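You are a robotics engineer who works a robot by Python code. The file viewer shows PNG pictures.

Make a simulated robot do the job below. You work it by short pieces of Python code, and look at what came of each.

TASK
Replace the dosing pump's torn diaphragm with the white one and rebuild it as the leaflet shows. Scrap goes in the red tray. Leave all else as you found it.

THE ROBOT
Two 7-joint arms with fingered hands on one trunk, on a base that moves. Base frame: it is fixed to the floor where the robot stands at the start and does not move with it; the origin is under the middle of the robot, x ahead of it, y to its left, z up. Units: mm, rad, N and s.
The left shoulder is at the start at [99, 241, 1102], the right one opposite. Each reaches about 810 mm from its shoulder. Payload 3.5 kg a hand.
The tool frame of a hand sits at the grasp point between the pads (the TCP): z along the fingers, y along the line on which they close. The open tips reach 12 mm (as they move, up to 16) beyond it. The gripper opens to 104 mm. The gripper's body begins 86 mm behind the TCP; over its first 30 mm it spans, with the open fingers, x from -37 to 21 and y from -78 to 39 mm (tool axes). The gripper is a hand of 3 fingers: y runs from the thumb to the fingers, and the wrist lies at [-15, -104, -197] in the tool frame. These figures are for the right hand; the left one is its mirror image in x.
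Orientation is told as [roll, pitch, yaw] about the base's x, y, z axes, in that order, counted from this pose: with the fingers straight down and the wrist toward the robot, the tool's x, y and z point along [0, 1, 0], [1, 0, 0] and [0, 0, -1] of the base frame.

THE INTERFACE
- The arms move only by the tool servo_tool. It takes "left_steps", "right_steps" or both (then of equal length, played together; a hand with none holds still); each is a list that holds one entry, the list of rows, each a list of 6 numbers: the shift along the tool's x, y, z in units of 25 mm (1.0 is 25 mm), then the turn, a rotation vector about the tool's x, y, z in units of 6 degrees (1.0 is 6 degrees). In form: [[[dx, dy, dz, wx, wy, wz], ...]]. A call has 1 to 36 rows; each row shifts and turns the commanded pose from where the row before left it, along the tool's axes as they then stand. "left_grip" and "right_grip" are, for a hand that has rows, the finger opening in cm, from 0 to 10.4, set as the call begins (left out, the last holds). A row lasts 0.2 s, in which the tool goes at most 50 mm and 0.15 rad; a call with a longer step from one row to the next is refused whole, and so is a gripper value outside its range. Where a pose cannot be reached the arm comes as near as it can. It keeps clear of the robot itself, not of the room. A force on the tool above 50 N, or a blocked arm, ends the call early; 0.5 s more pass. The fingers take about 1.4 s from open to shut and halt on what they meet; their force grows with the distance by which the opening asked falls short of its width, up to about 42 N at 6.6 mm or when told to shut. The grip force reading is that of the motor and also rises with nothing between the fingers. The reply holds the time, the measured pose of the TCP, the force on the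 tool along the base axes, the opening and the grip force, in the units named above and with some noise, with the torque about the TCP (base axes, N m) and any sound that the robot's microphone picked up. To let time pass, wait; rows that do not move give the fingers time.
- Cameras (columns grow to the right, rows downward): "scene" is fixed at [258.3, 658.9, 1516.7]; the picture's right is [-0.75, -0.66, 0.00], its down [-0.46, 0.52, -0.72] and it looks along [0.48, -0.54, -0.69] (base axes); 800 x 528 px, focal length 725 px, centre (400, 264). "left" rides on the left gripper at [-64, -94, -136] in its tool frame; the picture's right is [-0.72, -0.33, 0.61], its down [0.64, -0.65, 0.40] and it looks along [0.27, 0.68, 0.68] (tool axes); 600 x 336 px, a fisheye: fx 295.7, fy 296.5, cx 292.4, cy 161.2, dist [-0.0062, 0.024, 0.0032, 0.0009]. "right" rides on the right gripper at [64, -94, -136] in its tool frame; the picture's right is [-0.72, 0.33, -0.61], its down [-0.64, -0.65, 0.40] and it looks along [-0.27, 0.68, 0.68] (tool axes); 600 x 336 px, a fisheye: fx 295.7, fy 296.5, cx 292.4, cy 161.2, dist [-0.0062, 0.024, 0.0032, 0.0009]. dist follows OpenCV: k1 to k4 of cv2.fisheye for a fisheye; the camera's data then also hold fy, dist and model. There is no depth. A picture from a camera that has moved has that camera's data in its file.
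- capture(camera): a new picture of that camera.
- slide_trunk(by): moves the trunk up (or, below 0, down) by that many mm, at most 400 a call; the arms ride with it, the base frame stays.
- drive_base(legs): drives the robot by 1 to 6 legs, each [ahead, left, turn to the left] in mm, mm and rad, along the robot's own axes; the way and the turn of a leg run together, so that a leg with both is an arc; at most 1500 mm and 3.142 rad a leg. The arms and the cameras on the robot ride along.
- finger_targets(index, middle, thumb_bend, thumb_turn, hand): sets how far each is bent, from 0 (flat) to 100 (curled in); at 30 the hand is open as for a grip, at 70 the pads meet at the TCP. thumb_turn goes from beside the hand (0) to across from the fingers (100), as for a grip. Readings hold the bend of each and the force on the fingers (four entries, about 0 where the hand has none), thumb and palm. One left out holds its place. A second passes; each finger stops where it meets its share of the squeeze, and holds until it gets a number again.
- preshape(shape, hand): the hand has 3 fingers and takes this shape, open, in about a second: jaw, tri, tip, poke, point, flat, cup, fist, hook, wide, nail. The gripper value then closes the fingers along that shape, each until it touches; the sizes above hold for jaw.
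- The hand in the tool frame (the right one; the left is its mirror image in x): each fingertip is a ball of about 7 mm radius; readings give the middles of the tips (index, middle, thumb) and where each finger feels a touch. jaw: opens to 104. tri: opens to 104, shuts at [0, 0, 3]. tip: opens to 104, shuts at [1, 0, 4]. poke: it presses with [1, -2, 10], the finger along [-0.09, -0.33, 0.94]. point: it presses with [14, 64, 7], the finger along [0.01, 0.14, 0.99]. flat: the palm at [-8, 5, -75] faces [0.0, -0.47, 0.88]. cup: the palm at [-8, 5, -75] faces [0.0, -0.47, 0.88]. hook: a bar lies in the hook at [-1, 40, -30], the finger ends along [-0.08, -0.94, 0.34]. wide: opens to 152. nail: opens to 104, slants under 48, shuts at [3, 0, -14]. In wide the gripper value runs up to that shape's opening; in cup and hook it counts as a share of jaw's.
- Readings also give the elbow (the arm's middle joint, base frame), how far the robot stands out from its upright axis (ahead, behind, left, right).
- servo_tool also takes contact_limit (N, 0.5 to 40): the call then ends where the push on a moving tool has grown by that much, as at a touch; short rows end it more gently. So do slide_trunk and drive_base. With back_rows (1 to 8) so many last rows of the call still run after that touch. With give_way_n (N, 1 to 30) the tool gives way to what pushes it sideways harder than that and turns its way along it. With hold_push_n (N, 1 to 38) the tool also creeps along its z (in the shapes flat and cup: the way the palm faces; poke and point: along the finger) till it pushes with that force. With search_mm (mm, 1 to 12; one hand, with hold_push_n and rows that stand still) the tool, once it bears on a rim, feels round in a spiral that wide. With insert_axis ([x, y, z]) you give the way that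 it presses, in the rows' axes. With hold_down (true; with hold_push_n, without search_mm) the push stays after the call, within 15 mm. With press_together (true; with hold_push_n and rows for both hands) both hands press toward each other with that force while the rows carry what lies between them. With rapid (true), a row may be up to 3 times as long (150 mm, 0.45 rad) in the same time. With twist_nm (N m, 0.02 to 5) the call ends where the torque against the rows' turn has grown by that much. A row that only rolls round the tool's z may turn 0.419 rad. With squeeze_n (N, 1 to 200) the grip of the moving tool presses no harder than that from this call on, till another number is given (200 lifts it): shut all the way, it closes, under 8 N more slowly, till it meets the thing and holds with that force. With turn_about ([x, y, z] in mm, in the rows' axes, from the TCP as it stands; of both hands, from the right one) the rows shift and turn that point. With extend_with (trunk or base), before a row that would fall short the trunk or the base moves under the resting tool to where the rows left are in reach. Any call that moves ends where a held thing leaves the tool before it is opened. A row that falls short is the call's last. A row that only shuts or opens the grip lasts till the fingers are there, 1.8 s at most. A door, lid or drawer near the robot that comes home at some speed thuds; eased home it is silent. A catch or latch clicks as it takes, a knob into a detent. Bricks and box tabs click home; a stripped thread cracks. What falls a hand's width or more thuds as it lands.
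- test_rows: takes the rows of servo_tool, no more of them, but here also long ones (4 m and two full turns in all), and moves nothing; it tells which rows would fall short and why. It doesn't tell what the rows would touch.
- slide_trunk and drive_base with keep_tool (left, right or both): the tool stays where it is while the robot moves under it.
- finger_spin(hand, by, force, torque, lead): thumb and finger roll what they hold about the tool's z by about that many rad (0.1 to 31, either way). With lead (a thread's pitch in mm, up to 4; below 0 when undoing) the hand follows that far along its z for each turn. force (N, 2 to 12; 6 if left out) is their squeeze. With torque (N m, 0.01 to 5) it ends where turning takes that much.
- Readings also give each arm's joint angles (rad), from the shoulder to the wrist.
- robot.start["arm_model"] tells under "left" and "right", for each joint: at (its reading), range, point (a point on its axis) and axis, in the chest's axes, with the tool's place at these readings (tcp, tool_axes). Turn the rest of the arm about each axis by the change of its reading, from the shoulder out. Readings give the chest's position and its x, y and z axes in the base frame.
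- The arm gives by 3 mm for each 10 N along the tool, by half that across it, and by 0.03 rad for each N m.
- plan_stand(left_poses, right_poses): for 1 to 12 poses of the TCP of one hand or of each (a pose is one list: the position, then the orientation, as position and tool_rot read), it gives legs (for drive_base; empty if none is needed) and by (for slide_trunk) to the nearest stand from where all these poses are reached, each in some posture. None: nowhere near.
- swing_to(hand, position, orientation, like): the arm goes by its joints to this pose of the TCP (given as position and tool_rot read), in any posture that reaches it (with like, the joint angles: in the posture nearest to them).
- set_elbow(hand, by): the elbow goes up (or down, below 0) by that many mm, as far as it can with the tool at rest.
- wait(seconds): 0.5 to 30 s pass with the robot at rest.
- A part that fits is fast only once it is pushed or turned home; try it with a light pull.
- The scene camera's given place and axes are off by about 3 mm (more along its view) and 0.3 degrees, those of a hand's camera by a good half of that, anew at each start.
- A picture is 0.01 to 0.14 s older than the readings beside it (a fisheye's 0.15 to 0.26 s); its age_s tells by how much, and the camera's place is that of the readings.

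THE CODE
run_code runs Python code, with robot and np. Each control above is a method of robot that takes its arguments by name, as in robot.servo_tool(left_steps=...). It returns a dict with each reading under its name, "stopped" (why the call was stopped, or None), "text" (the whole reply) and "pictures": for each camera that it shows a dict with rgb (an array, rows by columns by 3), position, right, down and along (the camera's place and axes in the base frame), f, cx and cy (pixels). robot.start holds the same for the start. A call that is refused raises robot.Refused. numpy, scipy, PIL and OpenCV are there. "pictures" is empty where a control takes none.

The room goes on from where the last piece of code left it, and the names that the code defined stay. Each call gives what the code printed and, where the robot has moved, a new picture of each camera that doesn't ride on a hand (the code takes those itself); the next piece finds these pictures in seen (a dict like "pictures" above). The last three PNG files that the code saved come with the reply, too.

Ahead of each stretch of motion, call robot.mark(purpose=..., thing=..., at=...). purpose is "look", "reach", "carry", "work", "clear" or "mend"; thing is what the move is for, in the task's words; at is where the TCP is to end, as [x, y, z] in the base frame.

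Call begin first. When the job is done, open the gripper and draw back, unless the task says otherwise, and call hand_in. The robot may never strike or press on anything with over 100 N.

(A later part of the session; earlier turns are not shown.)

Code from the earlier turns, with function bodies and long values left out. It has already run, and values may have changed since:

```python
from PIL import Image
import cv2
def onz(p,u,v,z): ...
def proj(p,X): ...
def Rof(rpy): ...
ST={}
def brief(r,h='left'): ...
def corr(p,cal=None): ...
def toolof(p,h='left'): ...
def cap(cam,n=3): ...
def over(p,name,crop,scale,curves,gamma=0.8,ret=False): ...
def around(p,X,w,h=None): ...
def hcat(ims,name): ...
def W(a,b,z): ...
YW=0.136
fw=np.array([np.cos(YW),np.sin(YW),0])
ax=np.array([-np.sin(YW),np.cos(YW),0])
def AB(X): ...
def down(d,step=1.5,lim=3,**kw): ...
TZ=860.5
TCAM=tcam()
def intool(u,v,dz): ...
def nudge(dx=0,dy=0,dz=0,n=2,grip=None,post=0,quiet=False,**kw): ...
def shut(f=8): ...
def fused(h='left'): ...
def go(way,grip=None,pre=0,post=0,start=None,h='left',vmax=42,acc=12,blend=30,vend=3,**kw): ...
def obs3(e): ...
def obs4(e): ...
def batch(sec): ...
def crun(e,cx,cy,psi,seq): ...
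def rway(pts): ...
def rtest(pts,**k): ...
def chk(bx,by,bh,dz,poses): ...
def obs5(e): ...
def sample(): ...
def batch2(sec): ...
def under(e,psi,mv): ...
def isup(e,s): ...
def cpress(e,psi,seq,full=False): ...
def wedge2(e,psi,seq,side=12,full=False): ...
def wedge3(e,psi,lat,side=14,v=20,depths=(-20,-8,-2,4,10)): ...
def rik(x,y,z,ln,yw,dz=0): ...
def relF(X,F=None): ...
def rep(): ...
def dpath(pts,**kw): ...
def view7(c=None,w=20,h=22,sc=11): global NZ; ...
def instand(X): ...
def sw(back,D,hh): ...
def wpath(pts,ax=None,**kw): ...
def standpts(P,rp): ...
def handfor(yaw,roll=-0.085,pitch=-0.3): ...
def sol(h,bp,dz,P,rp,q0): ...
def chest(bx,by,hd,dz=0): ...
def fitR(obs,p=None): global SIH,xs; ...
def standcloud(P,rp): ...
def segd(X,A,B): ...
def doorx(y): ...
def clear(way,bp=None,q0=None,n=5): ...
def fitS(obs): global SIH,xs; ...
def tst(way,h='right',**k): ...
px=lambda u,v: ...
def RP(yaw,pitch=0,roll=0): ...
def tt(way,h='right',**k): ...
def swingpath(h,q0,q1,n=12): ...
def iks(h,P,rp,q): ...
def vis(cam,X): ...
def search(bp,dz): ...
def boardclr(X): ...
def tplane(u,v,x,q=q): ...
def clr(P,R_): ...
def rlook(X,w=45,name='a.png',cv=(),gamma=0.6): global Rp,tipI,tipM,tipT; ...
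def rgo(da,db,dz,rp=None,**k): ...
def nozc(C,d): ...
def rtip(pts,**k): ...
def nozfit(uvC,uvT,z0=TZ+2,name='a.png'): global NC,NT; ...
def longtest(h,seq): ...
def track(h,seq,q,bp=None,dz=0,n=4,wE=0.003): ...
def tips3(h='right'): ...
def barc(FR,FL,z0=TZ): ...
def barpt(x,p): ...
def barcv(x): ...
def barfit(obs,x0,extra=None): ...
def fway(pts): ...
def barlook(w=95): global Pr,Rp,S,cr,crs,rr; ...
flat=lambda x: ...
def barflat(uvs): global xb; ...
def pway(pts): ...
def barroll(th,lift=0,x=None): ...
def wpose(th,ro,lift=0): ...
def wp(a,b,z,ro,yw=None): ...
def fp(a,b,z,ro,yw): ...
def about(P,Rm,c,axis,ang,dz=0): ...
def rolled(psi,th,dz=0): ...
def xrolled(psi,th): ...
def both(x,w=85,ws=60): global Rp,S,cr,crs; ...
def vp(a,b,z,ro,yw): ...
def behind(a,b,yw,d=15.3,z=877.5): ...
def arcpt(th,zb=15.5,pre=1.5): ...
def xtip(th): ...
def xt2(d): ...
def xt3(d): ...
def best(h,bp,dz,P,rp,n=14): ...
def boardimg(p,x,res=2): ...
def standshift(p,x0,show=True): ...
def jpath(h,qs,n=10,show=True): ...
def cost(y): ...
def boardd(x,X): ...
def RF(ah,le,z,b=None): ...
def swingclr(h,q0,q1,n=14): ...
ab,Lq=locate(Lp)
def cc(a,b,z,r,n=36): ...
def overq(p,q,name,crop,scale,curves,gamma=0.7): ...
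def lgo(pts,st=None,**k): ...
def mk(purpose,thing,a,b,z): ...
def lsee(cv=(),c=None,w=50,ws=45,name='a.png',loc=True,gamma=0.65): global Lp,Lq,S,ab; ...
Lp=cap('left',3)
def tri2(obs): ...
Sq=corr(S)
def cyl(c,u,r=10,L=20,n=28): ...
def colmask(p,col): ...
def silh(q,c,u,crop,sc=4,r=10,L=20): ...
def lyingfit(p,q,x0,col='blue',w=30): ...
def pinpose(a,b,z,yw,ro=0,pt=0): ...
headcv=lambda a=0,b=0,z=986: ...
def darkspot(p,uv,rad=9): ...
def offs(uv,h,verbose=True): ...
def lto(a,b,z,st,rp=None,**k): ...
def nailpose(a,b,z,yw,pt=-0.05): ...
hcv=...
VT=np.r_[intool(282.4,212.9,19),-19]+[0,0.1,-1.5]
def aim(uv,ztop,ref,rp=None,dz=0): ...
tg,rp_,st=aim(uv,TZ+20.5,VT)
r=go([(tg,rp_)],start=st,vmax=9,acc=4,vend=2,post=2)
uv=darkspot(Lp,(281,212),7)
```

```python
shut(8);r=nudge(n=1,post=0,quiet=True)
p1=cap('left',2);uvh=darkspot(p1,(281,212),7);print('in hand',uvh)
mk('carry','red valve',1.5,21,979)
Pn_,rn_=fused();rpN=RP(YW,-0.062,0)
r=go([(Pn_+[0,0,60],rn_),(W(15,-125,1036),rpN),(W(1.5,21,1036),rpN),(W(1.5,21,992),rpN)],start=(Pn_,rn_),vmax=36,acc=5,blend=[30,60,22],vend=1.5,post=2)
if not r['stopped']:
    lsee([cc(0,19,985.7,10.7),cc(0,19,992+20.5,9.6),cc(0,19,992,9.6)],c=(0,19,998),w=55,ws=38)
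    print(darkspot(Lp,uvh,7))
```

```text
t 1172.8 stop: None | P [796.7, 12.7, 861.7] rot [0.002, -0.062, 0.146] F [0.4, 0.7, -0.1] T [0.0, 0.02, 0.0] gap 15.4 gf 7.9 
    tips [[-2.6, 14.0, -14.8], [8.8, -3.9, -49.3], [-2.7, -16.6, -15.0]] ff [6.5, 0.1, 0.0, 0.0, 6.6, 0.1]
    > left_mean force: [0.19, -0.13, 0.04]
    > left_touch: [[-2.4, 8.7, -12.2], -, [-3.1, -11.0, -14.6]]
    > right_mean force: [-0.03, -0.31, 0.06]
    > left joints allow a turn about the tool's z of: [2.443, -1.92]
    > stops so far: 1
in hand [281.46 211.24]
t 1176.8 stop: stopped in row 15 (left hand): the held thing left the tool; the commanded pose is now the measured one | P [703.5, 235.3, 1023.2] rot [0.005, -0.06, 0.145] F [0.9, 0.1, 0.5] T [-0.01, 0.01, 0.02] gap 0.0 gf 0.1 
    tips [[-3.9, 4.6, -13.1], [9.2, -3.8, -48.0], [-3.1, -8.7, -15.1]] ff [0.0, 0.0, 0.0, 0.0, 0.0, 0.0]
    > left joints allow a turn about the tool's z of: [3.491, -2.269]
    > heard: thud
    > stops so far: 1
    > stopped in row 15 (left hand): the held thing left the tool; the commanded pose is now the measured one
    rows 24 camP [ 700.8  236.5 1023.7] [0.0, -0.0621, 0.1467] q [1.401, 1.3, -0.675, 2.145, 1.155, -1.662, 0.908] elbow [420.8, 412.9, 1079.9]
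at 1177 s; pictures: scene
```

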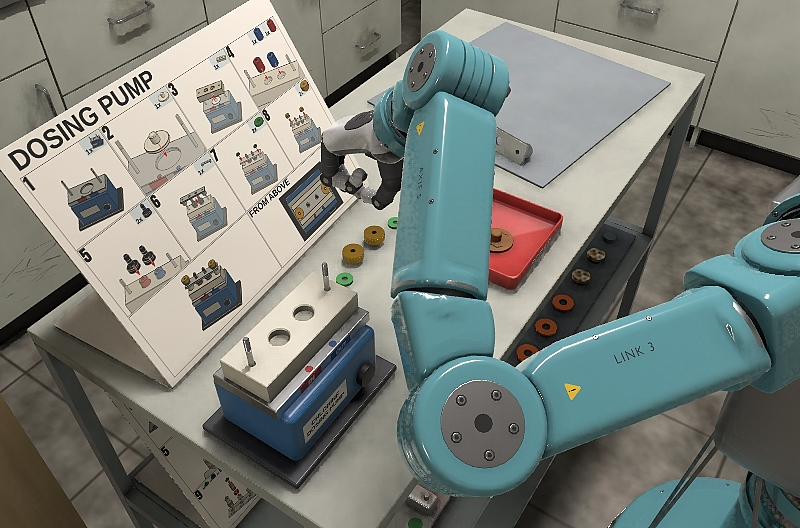

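```python
Lp=cap('left',3);Rp=cap('right',3);S=cap('scene',3)
Image.fromarray((255*(Lp['rgb']/255.)**0.8).astype(np.uint8)).resize((1200,672),Image.LANCZOS).save('l.png')
Image.fromarray((255*(Rp['rgb']/255.)**0.8).astype(np.uint8)).resize((1200,672),Image.LANCZOS).save('r.png')
```

```text
at 1177 s; pictures: l.png, r.png
```

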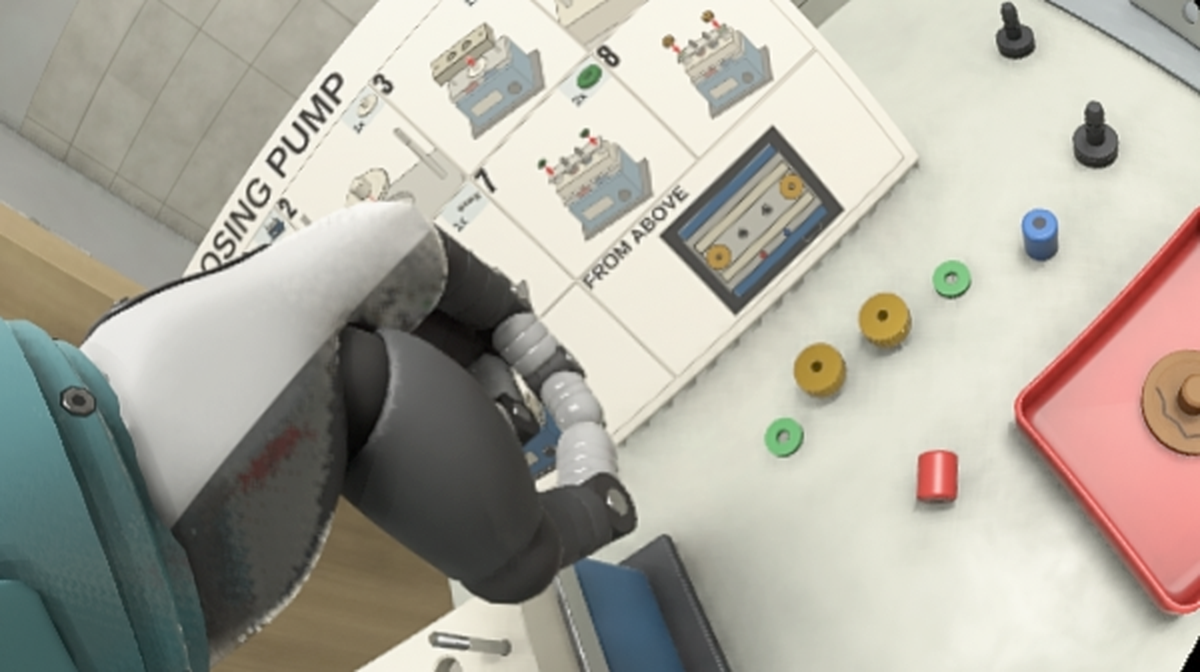

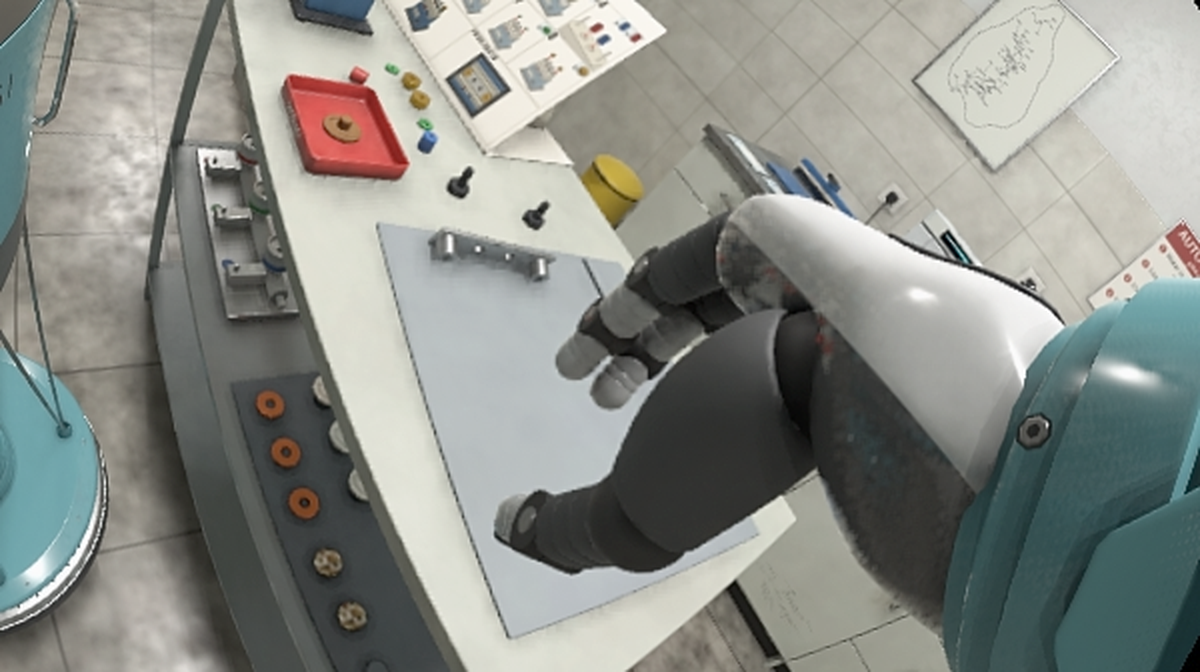

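```python
X=onz(corr(Lp),468.5,238,TZ+9.6);print(AB(X))
xr=lyingfit(Lp,corr(Lp),[AB(X)[0],AB(X)[1],0.9],col='red',w=22);ur=-np.sin(xr[2])*fw+np.cos(xr[2])*ax;cvR=cyl(W(xr[0],xr[1],TZ+9.6),ur,9.6,20.5)
hcat([overq(Lp,corr(Lp),None,around(Lp,X,22),16,cvR),overq(Rp,corr(Rp),None,around(Rp,X,16),22,[])],'a.png')
print(AB(corr(Rp)['position']),AB(corr(Lp)['position']),AB(Sq['position']))
```

```text
(-0.5, -226.9, 870.1)
lying [  -0.27 -226.95    0.92] cost 18.0
(-351.2, -852.4, 1234.3) (-78.5, -219.1, 1153.0) (-353.7, 331.5, 1518.1)
at 1177 s; pictures: a.png
```

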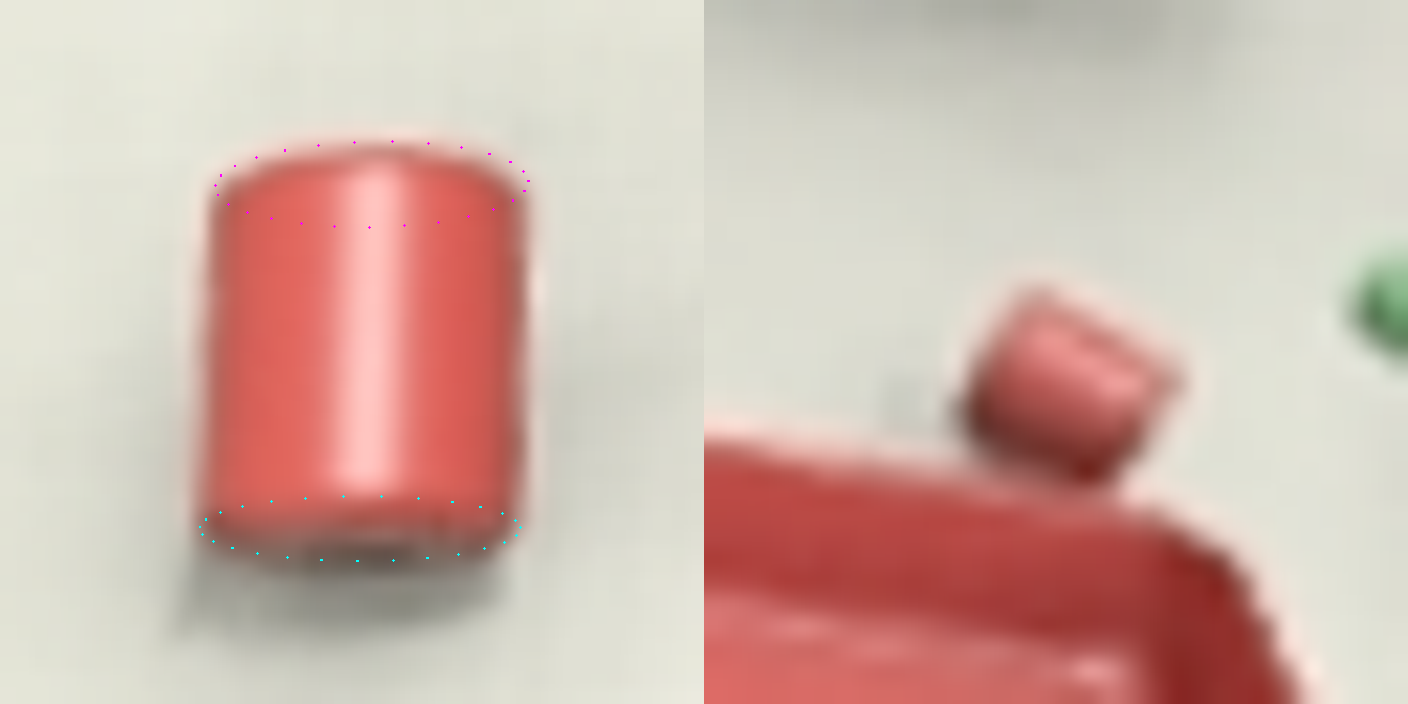

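```python
qn=ST['left_joint angles']
for X in [(xr[0],xr[1],870,xr[2],-0.35),(xr[0],xr[1],870,xr[2],-0.25),(15,-195,875,0,0.87),(20,-200,875,0.3,0.87),(20,-200,875,-0.3,0.87)]:
    P_,rp_=pinpose(*X);print(np.round(X,2),'cam',AB(P_+Rof(rp_)@[-64,-94,-136]),'wrist',AB(P_+Rof(rp_)@[15,-104,-197]),end=' ');iks('left',P_,rp_,qn)
longtest('left',[pinpose(xr[0],xr[1],950,xr[2],-0.3),pinpose(xr[0],xr[1],870,xr[2],-0.35),pinpose(5,-220,890,0.8,-0.2),pinpose(20,-200,885,0.3,0.87),pinpose(20,-200,872,0.3,0.87)])
```

```text
[  -0.27 -226.95  870.      0.92   -0.35] cam (-47.4, -308.5, 1023.2) wrist (-129.0, -258.5, 1053.4) err 0.0 [ 1.81  1.07 -1.76  2.35  0.8  -1.76  2.55] margin 0.17 elbow (-168.6, 15.2, 1094.6)
[  -0.27 -226.95  870.      0.92   -0.25] cam (-35.3, -317.8, 1021.2) wrist (-114.1, -269.9, 1060.7) err 0.0 [ 1.94  1.   -1.88  2.28  0.93 -1.75  2.52] margin 0.23 elbow (-157.2, 0.8, 1115.8)
[  15.   -195.    875.      0.      0.87] cam (-78.4, -343.0, 916.2) wrist (-88.4, -338.7, 1015.9) err 0.0 [ 2.14  0.58 -2.28  2.05  0.96 -1.82  1.41] margin 0.19 elbow (-111.2, -104.7, 1167.7)
[  20.   -200.    875.      0.3     0.87] cam (-25.5, -369.0, 916.2) wrist (-36.3, -367.9, 1015.9) err 0.0 [ 2.15  0.43 -2.32  1.78  1.24 -1.82  1.51] margin 0.19 elbow (-104.0, -148.1, 1175.3)
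[  20.   -200.    875.     -0.3     0.87] cam (-113.0, -313.8, 916.2) wrist (-121.3, -306.8, 1015.9) err 0.0 [ 1.99  0.79 -2.1   2.23  0.61 -1.81  1.13] margin 0.19 elbow (-125.7, -49.7, 1126.7)
11 every row is in reach
at 1177 s; pictures: scene
```

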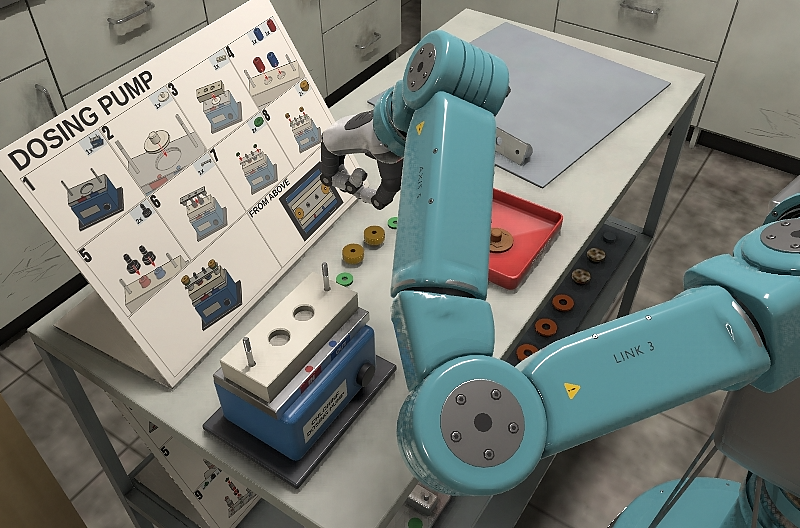

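```python
mk('mend','red valve',xr[0],xr[1],873)
r=brief(robot.preshape(shape='tip',hand='left'))
r=go([pinpose(xr[0],xr[1],950,xr[2],-0.3),pinpose(xr[0],xr[1],893,xr[2],-0.35)],grip=3.4,vmax=34,acc=7,blend=30,vend=2,post=2)
lsee(cvR,c=(xr[0],xr[1],878),loc=False,w=50,ws=35)
```

```text
t 1178.1 stop: None | P [702.0, 234.5, 1023.3] rot [0.001, -0.062, 0.144] F [-1.0, 0.4, 0.4] T [-0.01, -0.03, 0.02] gap 96.9 gf 0.0 
    tips [[-0.2, 55.9, 2.7], [9.2, -3.8, -48.0], [-0.4, -56.6, 2.8]] ff [0.1, 0.1, 0.1, 0.1, 0.0, 0.1]
    > stops so far: 1
t 1182.5 stop: None | P [691.9, 158.1, 897.4] rot [-0.353, 0.0, 1.06] F [0.8, -0.4, 0.4] T [0.0, 0.03, -0.01] gap 34.1 gf 0.1 
    tips [[-0.9, 23.0, 3.5], [9.5, -3.3, -46.5], [-0.3, -25.3, 2.8]] ff [0.0, 0.0, 0.0, 0.0, 0.0, 0.0]
    > left_mean force: [0.33, -0.33, 0.32]
    > right_mean force: [0.05, -0.38, 0.34]
    > left joints allow a turn about the tool's z of: [1.571, -0.698]
    > stops so far: 1
    rows 17 camP [690.7 155.5 896.5] [-0.353, -0.0008, 1.0619] q [1.597, 1.068, -1.436, 2.346, 0.791, -1.88, 2.424] elbow [483.7, 375.1, 1069.4]
cam TCP [   0.6 -228.6  896.5] fused (1.0, -228.2, 896.7)
    tips [(16.2, -211.6, 893.5), (-21.3, -216.1, 936.8), (-13.8, -249.5, 894.0)]
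    crop (256, 185, 356, 285) 7.6 (380, 232, 450, 302) 10.857142857142858
at 1183 s; pictures: scene, a.png
```

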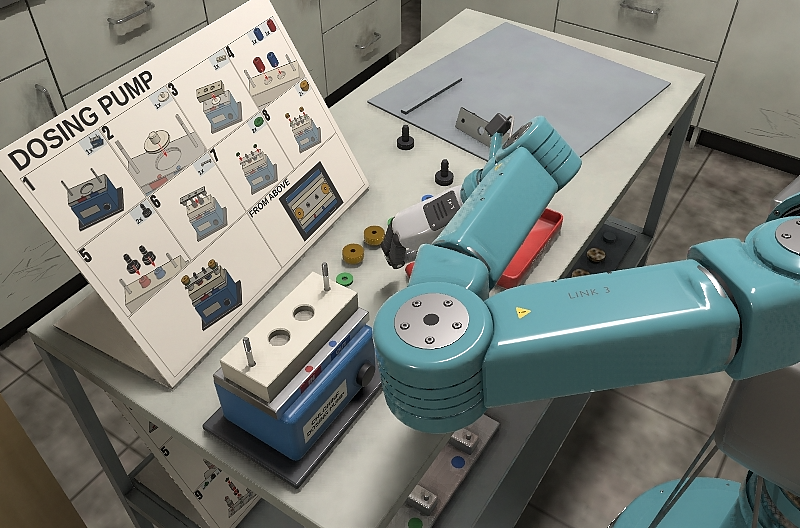

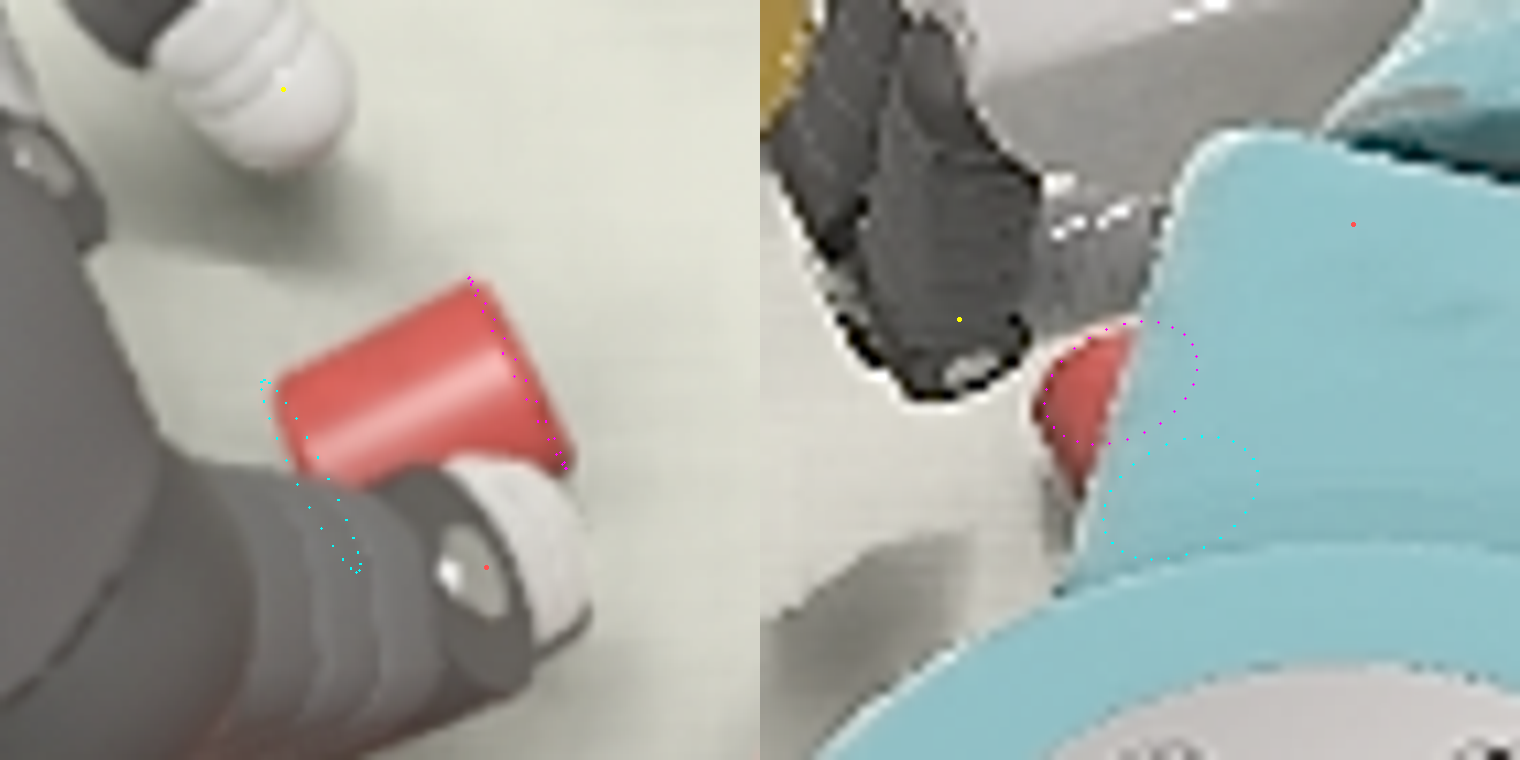

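```python
r=go([pinpose(0.5,-227.6,872.5,0.92,-0.35)],start=(W(*ab),fused()[1]),vmax=9,acc=4,vend=2)
r=down(3.2,step=0.8,lim=1.5)
r=nudge(n=1,post=1)
lsee(cyl(W(0.5,-227.6,870),ur,9.6,20.5),c=(0.5,-227.6,872),loc=False,w=50,ws=35)
```

```text
t 1183.7 stop: None | P [689.5, 161.4, 876.5] rot [-0.353, 0.0, 1.06] F [0.1, 0.7, -0.6] T [0.0, -0.01, -0.02] gap 34.1 gf 0.1 
    tips [[-0.9, 23.0, 3.5], [9.5, -3.3, -46.5], [-0.3, -25.3, 2.8]] ff [0.0, 0.0, 0.0, 0.0, 0.0, 0.0]
    > left joints allow a turn about the tool's z of: [1.571, -0.698]
    > stops so far: 1
    rows 4 camP [690.6 159.5 876.1] [-0.3529, -0.0012, 1.06] q [1.548, 1.08, -1.463, 2.342, 0.73, -1.841, 2.436] elbow [478.6, 377.8, 1061.1]
t 1184.8 stop: None | P [688.6, 162.4, 872.9] rot [-0.352, 0.0, 1.06] F [-0.1, -0.1, 0.6] T [-0.02, 0.03, 0.0] gap 34.1 gf 0.1 
    tips [[-0.9, 23.0, 3.5], [9.5, -3.3, -46.5], [-0.3, -25.3, 2.8]] ff [0.1, 0.1, 0.0, 0.0, 0.1, 0.0]
    > left joints allow a turn about the tool's z of: [1.571, -0.698]
    > stops so far: 1
    camP [689.6 161.6 872.6] [-0.353, 0.0011, 1.0606]
t 1185.3 stop: None | P [688.8, 162.3, 873.0] rot [-0.353, 0.0, 1.06] F [0.9, -0.7, -0.5] T [-0.01, 0.01, 0.01] gap 34.1 gf 0.1 
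    tips [[-0.9, 23.0, 3.5], [9.5, -3.3, -46.5], [-0.3, -25.3, 2.8]] ff [0.0, 0.0, 0.0, 0.0, 0.1, 0.0]
    > left_mean force: [0.01, -0.25, 0.04]
    > right_mean force: [-0.09, 0.22, 0.39]
    > left joints allow a turn about the tool's z of: [1.571, -0.698]
    > stops so far: 1
cam TCP [   0.6 -222.5  872.7] fused (-0.2, -222.8, 872.6)
    tips [(16.2, -205.5, 869.7), (-21.2, -209.9, 913.0), (-13.8, -243.3, 870.2)]
    crop (258, 176, 358, 276) 7.6 (380, 235, 450, 305) 10.857142857142858
at 1185 s; pictures: scene, a.png
```

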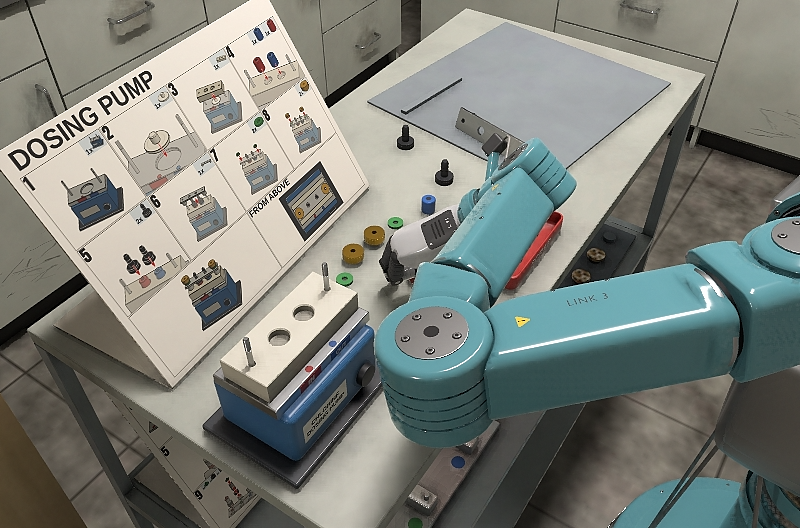

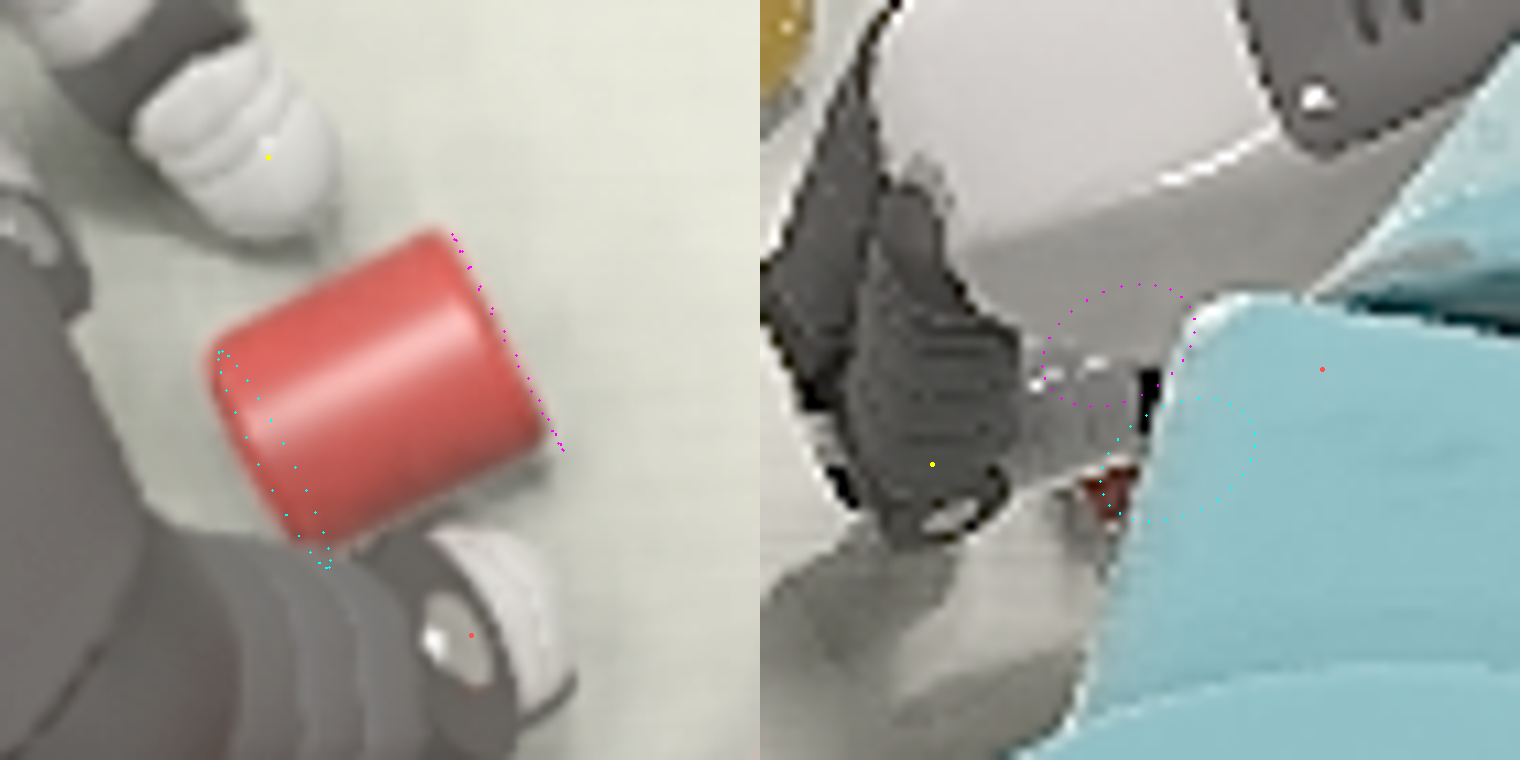

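```python
def cen(col,c=(305,225),w=42,p=None):
    p=p or cap('left',2);m=colmask(p,col)[c[1]-w:c[1]+w,c[0]-w:c[0]+w];n,lab,stt,_=cv2.connectedComponentsWithStats((m>0.5).astype(np.uint8));k=1+np.argmax(stt[1:,4]);m=m*(cv2.dilate((lab==k).astype(np.uint8),np.ones((3,3)))>0)
    yy,xx=np.mgrid[:2*w,:2*w];return np.array([c[0]-w+(m*xx).sum()/m.sum(),c[1]-w+(m*yy).sum()/m.sum(),m.sum()])
shut(12);r=nudge(n=1,post=1);c0=cen('red');print(c0)
Pn_,rn_=fused()
r=go([(Pn_+[0,0,6],rn_)],start=(Pn_,rn_),vmax=3,acc=2,vend=1,post=2);print(cen('red')-c0)
```

```text
t 1187.1 stop: None | P [688.8, 162.3, 873.1] rot [-0.353, 0.0, 1.06] F [-0.6, 0.2, 0.0] T [-0.01, -0.02, -0.03] gap 15.4 gf 12.3 
    tips [[-0.8, 13.7, 4.5], [10.0, -4.7, -52.4], [0.1, -15.5, 2.6]] ff [10.9, 0.1, 0.0, 0.1, 10.9, 0.0]
    > left_mean force: [0.02, 0.14, 0.11]
    > left_touch: [[0.5, 9.5, 4.3], -, [0.1, -10.2, 2.4]]
    > right_mean force: [0.1, -0.08, -0.13]
    > left joints allow a turn about the tool's z of: [1.571, -0.698]
    > stops so far: 1
t 1187.8 stop: None | P [688.8, 162.3, 873.1] rot [-0.353, 0.0, 1.06] F [-0.6, 0.0, 0.2] T [0.02, -0.01, -0.03] gap 15.4 gf 11.8 
    tips [[-0.8, 13.7, 4.5], [8.8, -3.2, -58.0], [0.1, -15.5, 2.6]] ff [10.8, 0.1, 0.1, 0.1, 10.8, 0.1]
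    > left_mean force: [0.11, -0.25, 0.05]
    > left_touch: [[-0.2, 9.1, 3.8], -, [-0.2, -9.6, 1.4]]
    > right_mean force: [-0.27, -0.03, 0.08]
    > left joints allow a turn about the tool's z of: [1.571, -0.698]
    > stops so far: 1
[304.81 221.31 919.59]
t 1188.9 stop: None | P [689.8, 160.9, 880.0] rot [-0.353, 0.0, 1.06] F [-0.1, 0.2, -0.2] T [-0.01, 0.01, 0.01] gap 15.4 gf 12.0 
    tips [[-0.8, 13.7, 4.5], [8.8, -3.2, -58.0], [0.1, -15.5, 2.6]] ff [10.9, 0.1, 0.0, 0.0, 10.8, 0.1]
    > left_mean force: [-0.08, 0.06, -0.16]
    > left_touch: [[-0.2, 9.6, 4.4], -, [0.0, -10.3, 1.3]]
    > right_mean force: [0.37, 0.01, -0.25]
    > left joints allow a turn about the tool's z of: [1.571, -0.698]
    > stops so far: 1
    rows 3 camP [689.2 161.3 878.9] [-0.354, -0.0016, 1.0605] q [1.613, 1.087, -1.503, 2.354, 0.763, -1.841, 2.45] elbow [482.9, 375.6, 1062.1]
[-0.09  0.    5.07]
at 1189 s; pictures: scene
```

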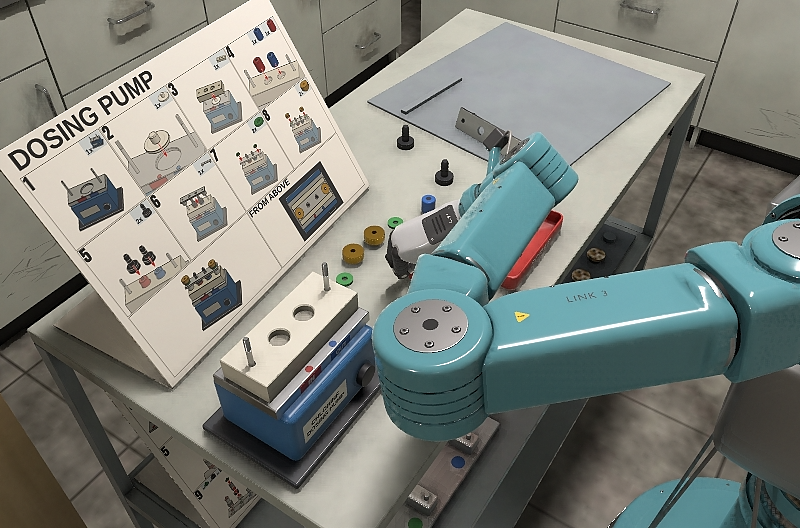

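```python
mk('mend','red valve',15,-190,875)
r=go([pinpose(6,-212,884,0.68,0.12),pinpose(15,-190,881,0.3,0.87)],vmax=34,acc=6,blend=60,vend=2,post=1);print(cen('red')-c0)
if not r['stopped']:
    r=down(10,step=1.3,lim=1.4);r=nudge(n=1,post=1);print(cen('red')-c0)
    lsee(cyl(W(15,-190,871),[0,0,1],9.6,20.5),c=(15,-190,872),loc=False,w=50,ws=35)
```

```text
t 1193.3 stop: None | P [702.4, 193.1, 882.8] rot [0.873, -0.003, 0.449] F [0.0, 0.1, -0.2] T [0.03, 0.01, 0.01] gap 15.4 gf 11.7 
    tips [[-0.8, 13.7, 4.5], [8.8, -3.2, -58.0], [0.1, -15.5, 2.6]] ff [10.6, 0.0, 0.0, 0.0, 10.7, 0.1]
    > left_touch: [[-0.2, 9.4, 3.7], -, [0.0, -9.7, 2.3]]
    > left joints allow a turn about the tool's z of: [2.618, -0.698]
    > stops so far: 1
    rows 20 camP [700.8 192.6 883.4] [0.8721, 0.0, 0.4499] q [2.068, 0.529, -2.199, 1.813, 1.14, -1.927, 1.466] elbow [570.1, 248.3, 1156.8]
[-0.34  0.26 -6.86]
t 1195.6 stop: stopped in row 8 (left hand): the force on the tool changed by as much as was asked; the commanded pose now lies on the row's line, as far along as the tool got | P [701.7, 193.7, 876.3] rot [0.873, -0.003, 0.449] F [-0.4, 0.0, 0.6] T [0.06, 0.01, -0.01] gap 15.1 gf 11.8 
    tips [[-0.9, 13.6, 4.1], [8.8, -3.2, -58.0], [0.1, -15.5, 2.6]] ff [10.7, 0.1, 0.0, 0.0, 10.8, 0.0]
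    > left_touch: [[0.5, 8.8, 4.3], -, [-0.1, -9.6, 3.7]]
    > left joints allow a turn about the tool's z of: [2.618, -0.698]
    > stops so far: 1
    > stopped in row 8 (left hand): the force on the tool changed by as much as was asked; the commanded pose now lies on the row's line, as far along as the tool got
    camP [701.3 193.7 874.8] [0.8717, -0.0005, 0.4503]
t 1196.0 stop: None | P [701.6, 193.7, 876.5] rot [0.873, -0.003, 0.449] F [-0.4, 0.9, 1.0] T [0.0, 0.04, 0.0] gap 14.4 gf 11.3 
    tips [[-0.9, 13.6, 4.1], [8.8, -3.2, -58.0], [-0.2, -15.0, 3.3]] ff [10.8, 0.0, 0.0, 0.1, 11.0, 0.1]
    > left_mean force: [-0.44, -0.14, 1.04]
    > left_touch: [[0.3, 8.7, 4.3], -, [0.2, -10.1, 3.4]]
    > right_mean force: [-0.06, 0.32, 0.35]
    > left joints allow a turn about the tool's z of: [2.618, -0.698]
    > stops so far: 1
[ 33.12  -4.9  336.33]
cam TCP [  16.6 -192.4  875. ] fused (16.4, -193.1, 875.5)
    tips [(28.8, -185.9, 871.7), (25.2, -230.3, 919.1), (1.6, -194.6, 872.7)]
    crop (255, 175, 355, 275) 7.6 (354, 248, 424, 318) 10.857142857142858
at 1196 s; pictures: scene, a.png
```

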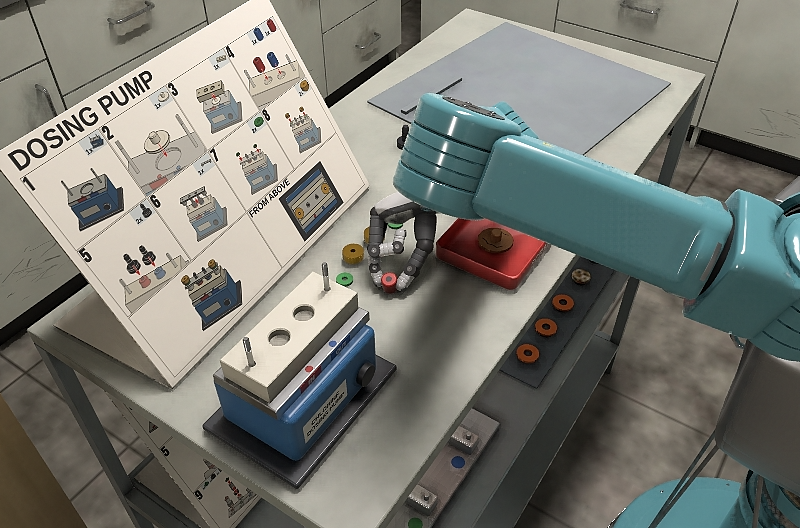

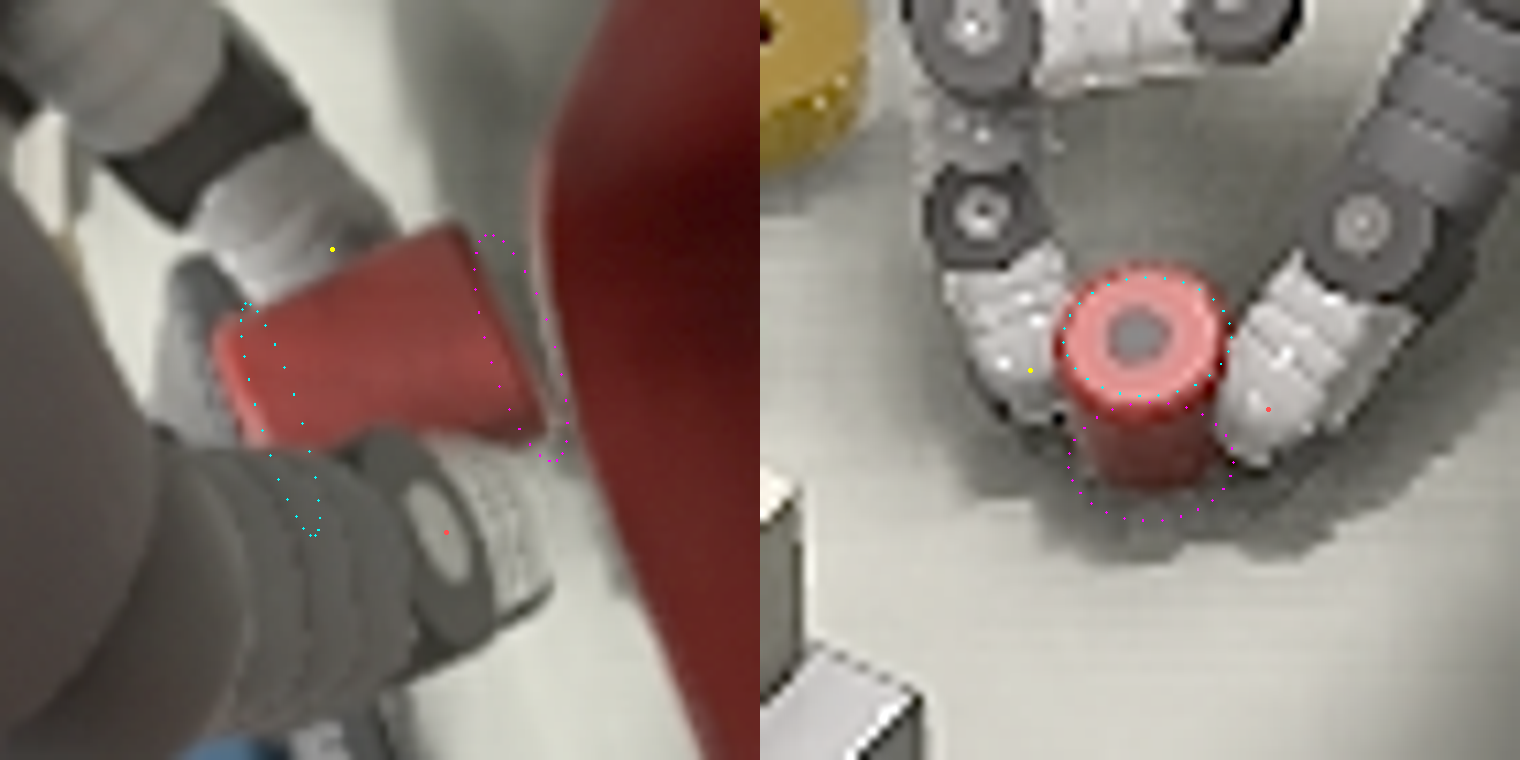

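```python
r=nudge(n=1,post=3,grip=3.4,quiet=True)
S=cap('scene',3);uvS=darkspot(S,(391,277),4);print(uvS,AB(onz(Sq,*uvS,TZ+20.5)));over(S,'b.png',(354,248,424,318),10,[onz(Sq,*uvS,881)[None]])
```

```text
[390.13 274.56] (18.0, -196.6, 881.0)
at 1198 s; pictures: scene, b.png
```

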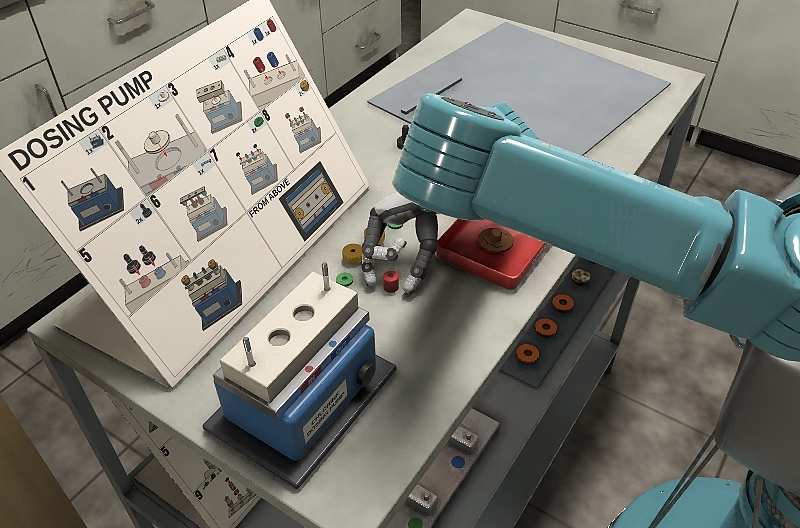

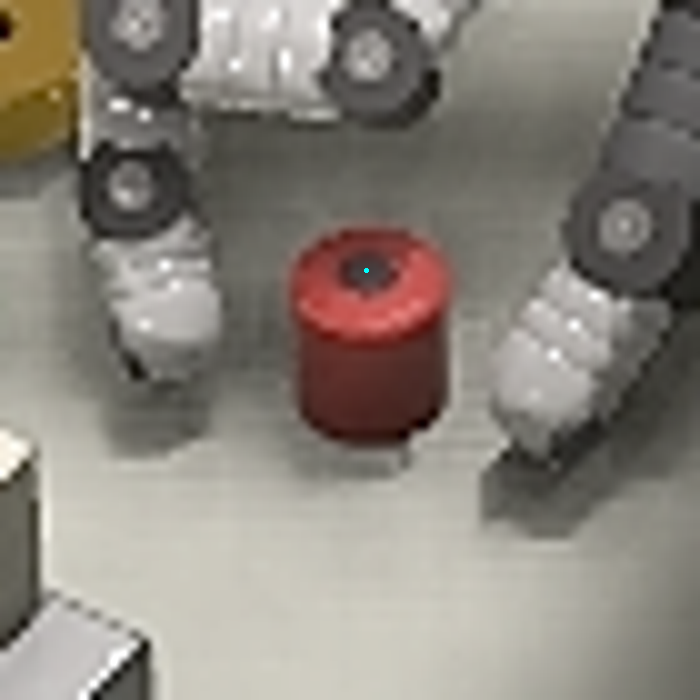

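```python
mk('reach','red valve',18,-196.6,877)
r=go([pinpose(17,-194,879,0.2,0.5),pinpose(18,-196.6,873.5,0,0)],vmax=40,acc=9,blend=60,vend=2,post=2)
lsee([cc(18,-196.6,881,9.6),cc(18,-196.6,TZ,9.6)],c=(18,-196.6,875),loc=False,w=50,ws=35)
uv=darkspot(Lp,proj(Lq,W(18,-196.6,881))[0],7);print(uv)
for h in (6.5,7.5,8.5): offs(uv,h)
```

```text
t 1201.1 stop: None | P [705.2, 192.0, 876.8] rot [0.0, 0.004, 0.139] F [-0.5, 0.2, -0.4] T [-0.01, -0.01, -0.03] gap 32.3 gf 0.0 
    tips [[0.1, 23.8, 4.1], [9.5, -4.0, -48.4], [-0.3, -25.5, 3.4]] ff [0.0, 0.1, 0.1, 0.0, 0.0, 0.1]
    > left_mean force: [-0.29, -0.37, -0.28]
    > right_mean force: [0.29, -0.48, 0.24]
    > left joints allow a turn about the tool's z of: [3.84, -1.92]
    > stops so far: 1
    rows 13 camP [704.6 189.7 876.4] [-0.001, 0.0021, 0.1399] q [2.19, 1.272, -2.087, 2.217, 0.939, -1.178, 1.34] elbow [431.5, 406.9, 1126.1]
cam TCP [  19.3 -196.8  876.4] fused (19.4, -196.4, 876.4)
    tips [(43.1, -196.8, 872.2), (15.4, -187.2, 924.8), (-6.2, -197.0, 873.1)]
    crop (252, 175, 352, 275) 7.6 (355, 242, 425, 312) 10.857142857142858
[296.99 225.  ]
h 6.5 left 1.42 ahead -0.29
h 7.5 left 0.91 ahead -0.97
h 8.5 left 0.40 ahead -1.66
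at 1201 s; pictures: scene, a.png
```

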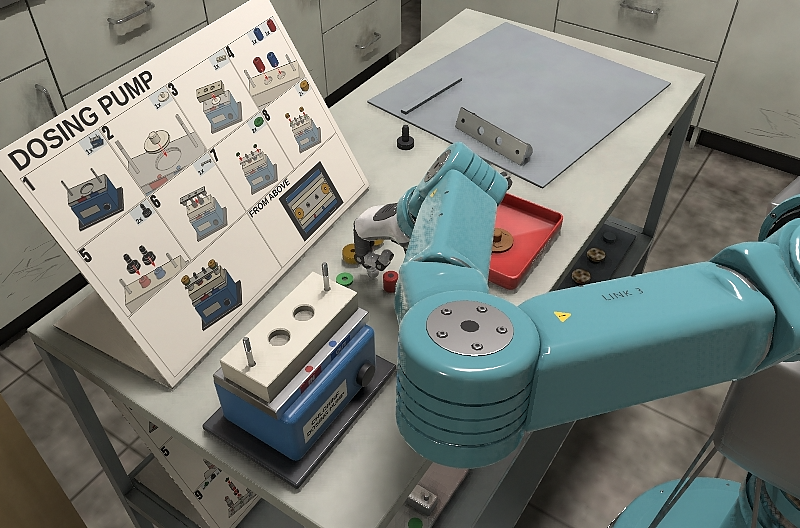

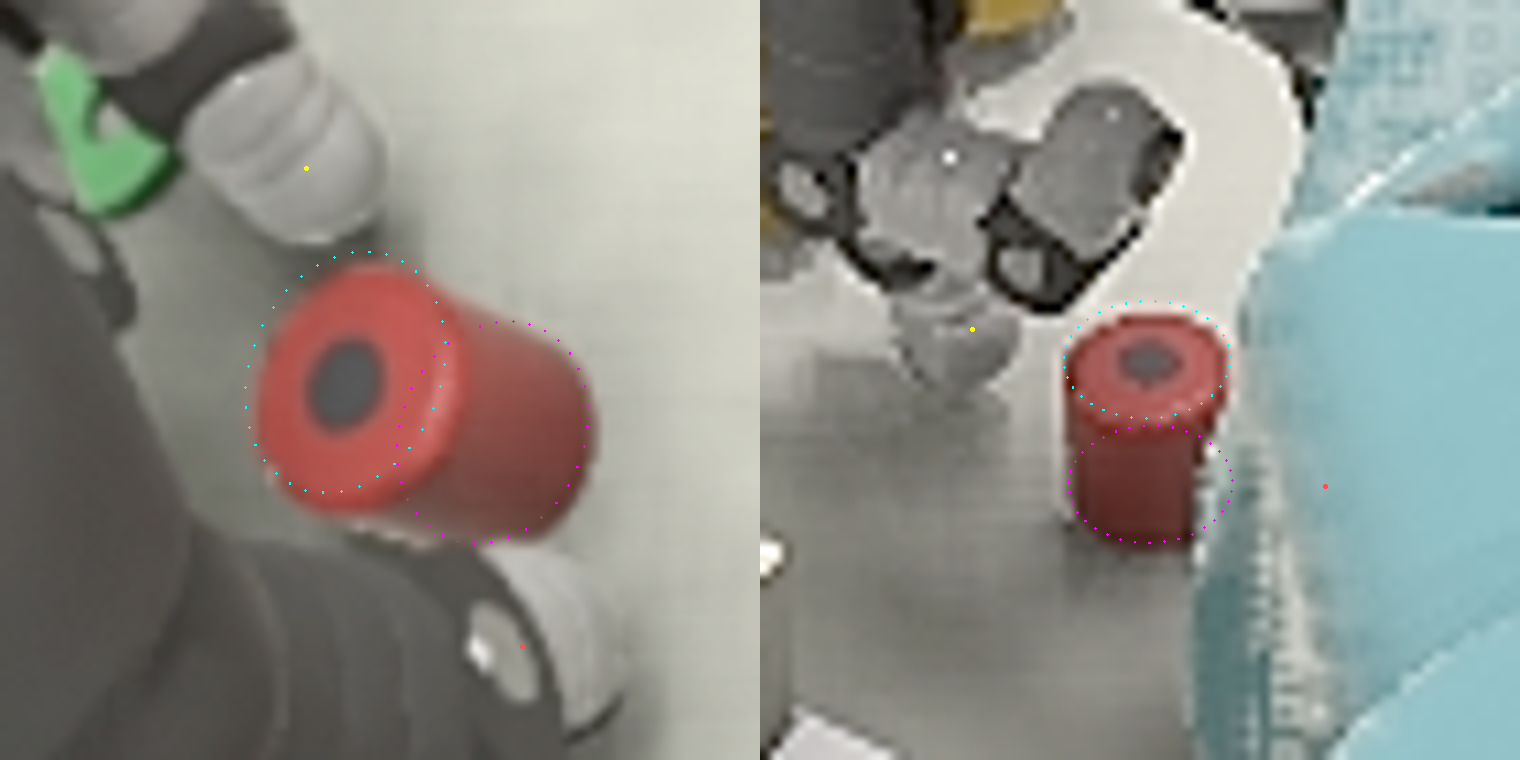

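```python
r=nudge(dx=0.6,dy=-0.8,n=1,quiet=True)
shut(12);r=nudge(n=1,post=1)
hole=lambda uv0:darkspot(cap('left',2),uv0,7)
uvh=hole(uv);print(uvh)
mk('carry','red valve',0.7,19,1000)
Pn_,rn_=fused()
r=go([(Pn_+[0,0,8],rn_)],start=(Pn_,rn_),vmax=3,acc=2,vend=1,post=2);print(hole(uvh)-uvh)
```

```text
t 1203.1 stop: None | P [703.6, 192.5, 877.7] rot [0.002, 0.004, 0.141] F [-0.9, -0.4, -1.0] T [0.04, 0.02, -0.01] gap 13.9 gf 11.9 
    tips [[-0.2, 11.7, 3.7], [8.7, -4.3, -52.4], [0.3, -16.9, 3.2]] ff [10.8, 0.0, 0.1, 0.0, 10.8, 0.0]
    > left_mean force: [0.15, -0.07, 0.1]
    > left_touch: [[0.9, 7.6, 4.0], -, [-1.0, -11.6, 3.2]]
    > right_mean force: [-0.09, 0.03, 0.08]
    > left joints allow a turn about the tool's z of: [3.84, -1.92]
    > stops so far: 1
t 1203.7 stop: None | P [703.6, 192.5, 877.8] rot [0.0, 0.004, 0.141] F [-0.1, 0.7, 1.0] T [-0.04, 0.02, -0.01] gap 13.9 gf 12.4 
    tips [[-0.2, 11.7, 3.7], [8.8, -3.5, -57.7], [0.3, -16.9, 3.2]] ff [10.8, 0.0, 0.1, 0.1, 10.8, 0.1]
    > left_mean force: [-0.02, 0.1, 0.22]
    > left_touch: [[0.3, 8.8, 4.2], -, [-0.6, -11.9, 3.5]]
    > right_mean force: [0.33, -0.05, -0.15]
    > left joints allow a turn about the tool's z of: [3.84, -1.92]
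    > stops so far: 1
[296.8  222.51]
t 1205.0 stop: None | P [705.6, 191.9, 886.1] rot [0.002, 0.004, 0.141] F [0.1, -0.3, -0.5] T [0.02, 0.0, 0.02] gap 13.9 gf 12.0 
    tips [[-0.2, 11.7, 3.7], [9.0, -3.6, -57.8], [0.3, -16.9, 3.2]] ff [10.9, 0.0, 0.0, 0.0, 10.8, 0.0]
    > left_mean force: [0.21, -0.32, 0.24]
    > left_touch: [[-0.6, 8.4, 4.3], -, [-1.3, -12.2, 2.9]]
    > right_mean force: [-0.21, -0.37, -0.27]
    > left joints allow a turn about the tool's z of: [3.84, -1.92]
    > stops so far: 1
    rows 4 camP [705.  191.1 885.5] [0.0001, 0.002, 0.1421] q [2.206, 1.279, -2.072, 2.217, 0.965, -1.194, 1.319] elbow [430.2, 408.4, 1124.3]
[ 0.08 -0.44]
at 1205 s; pictures: scene
```

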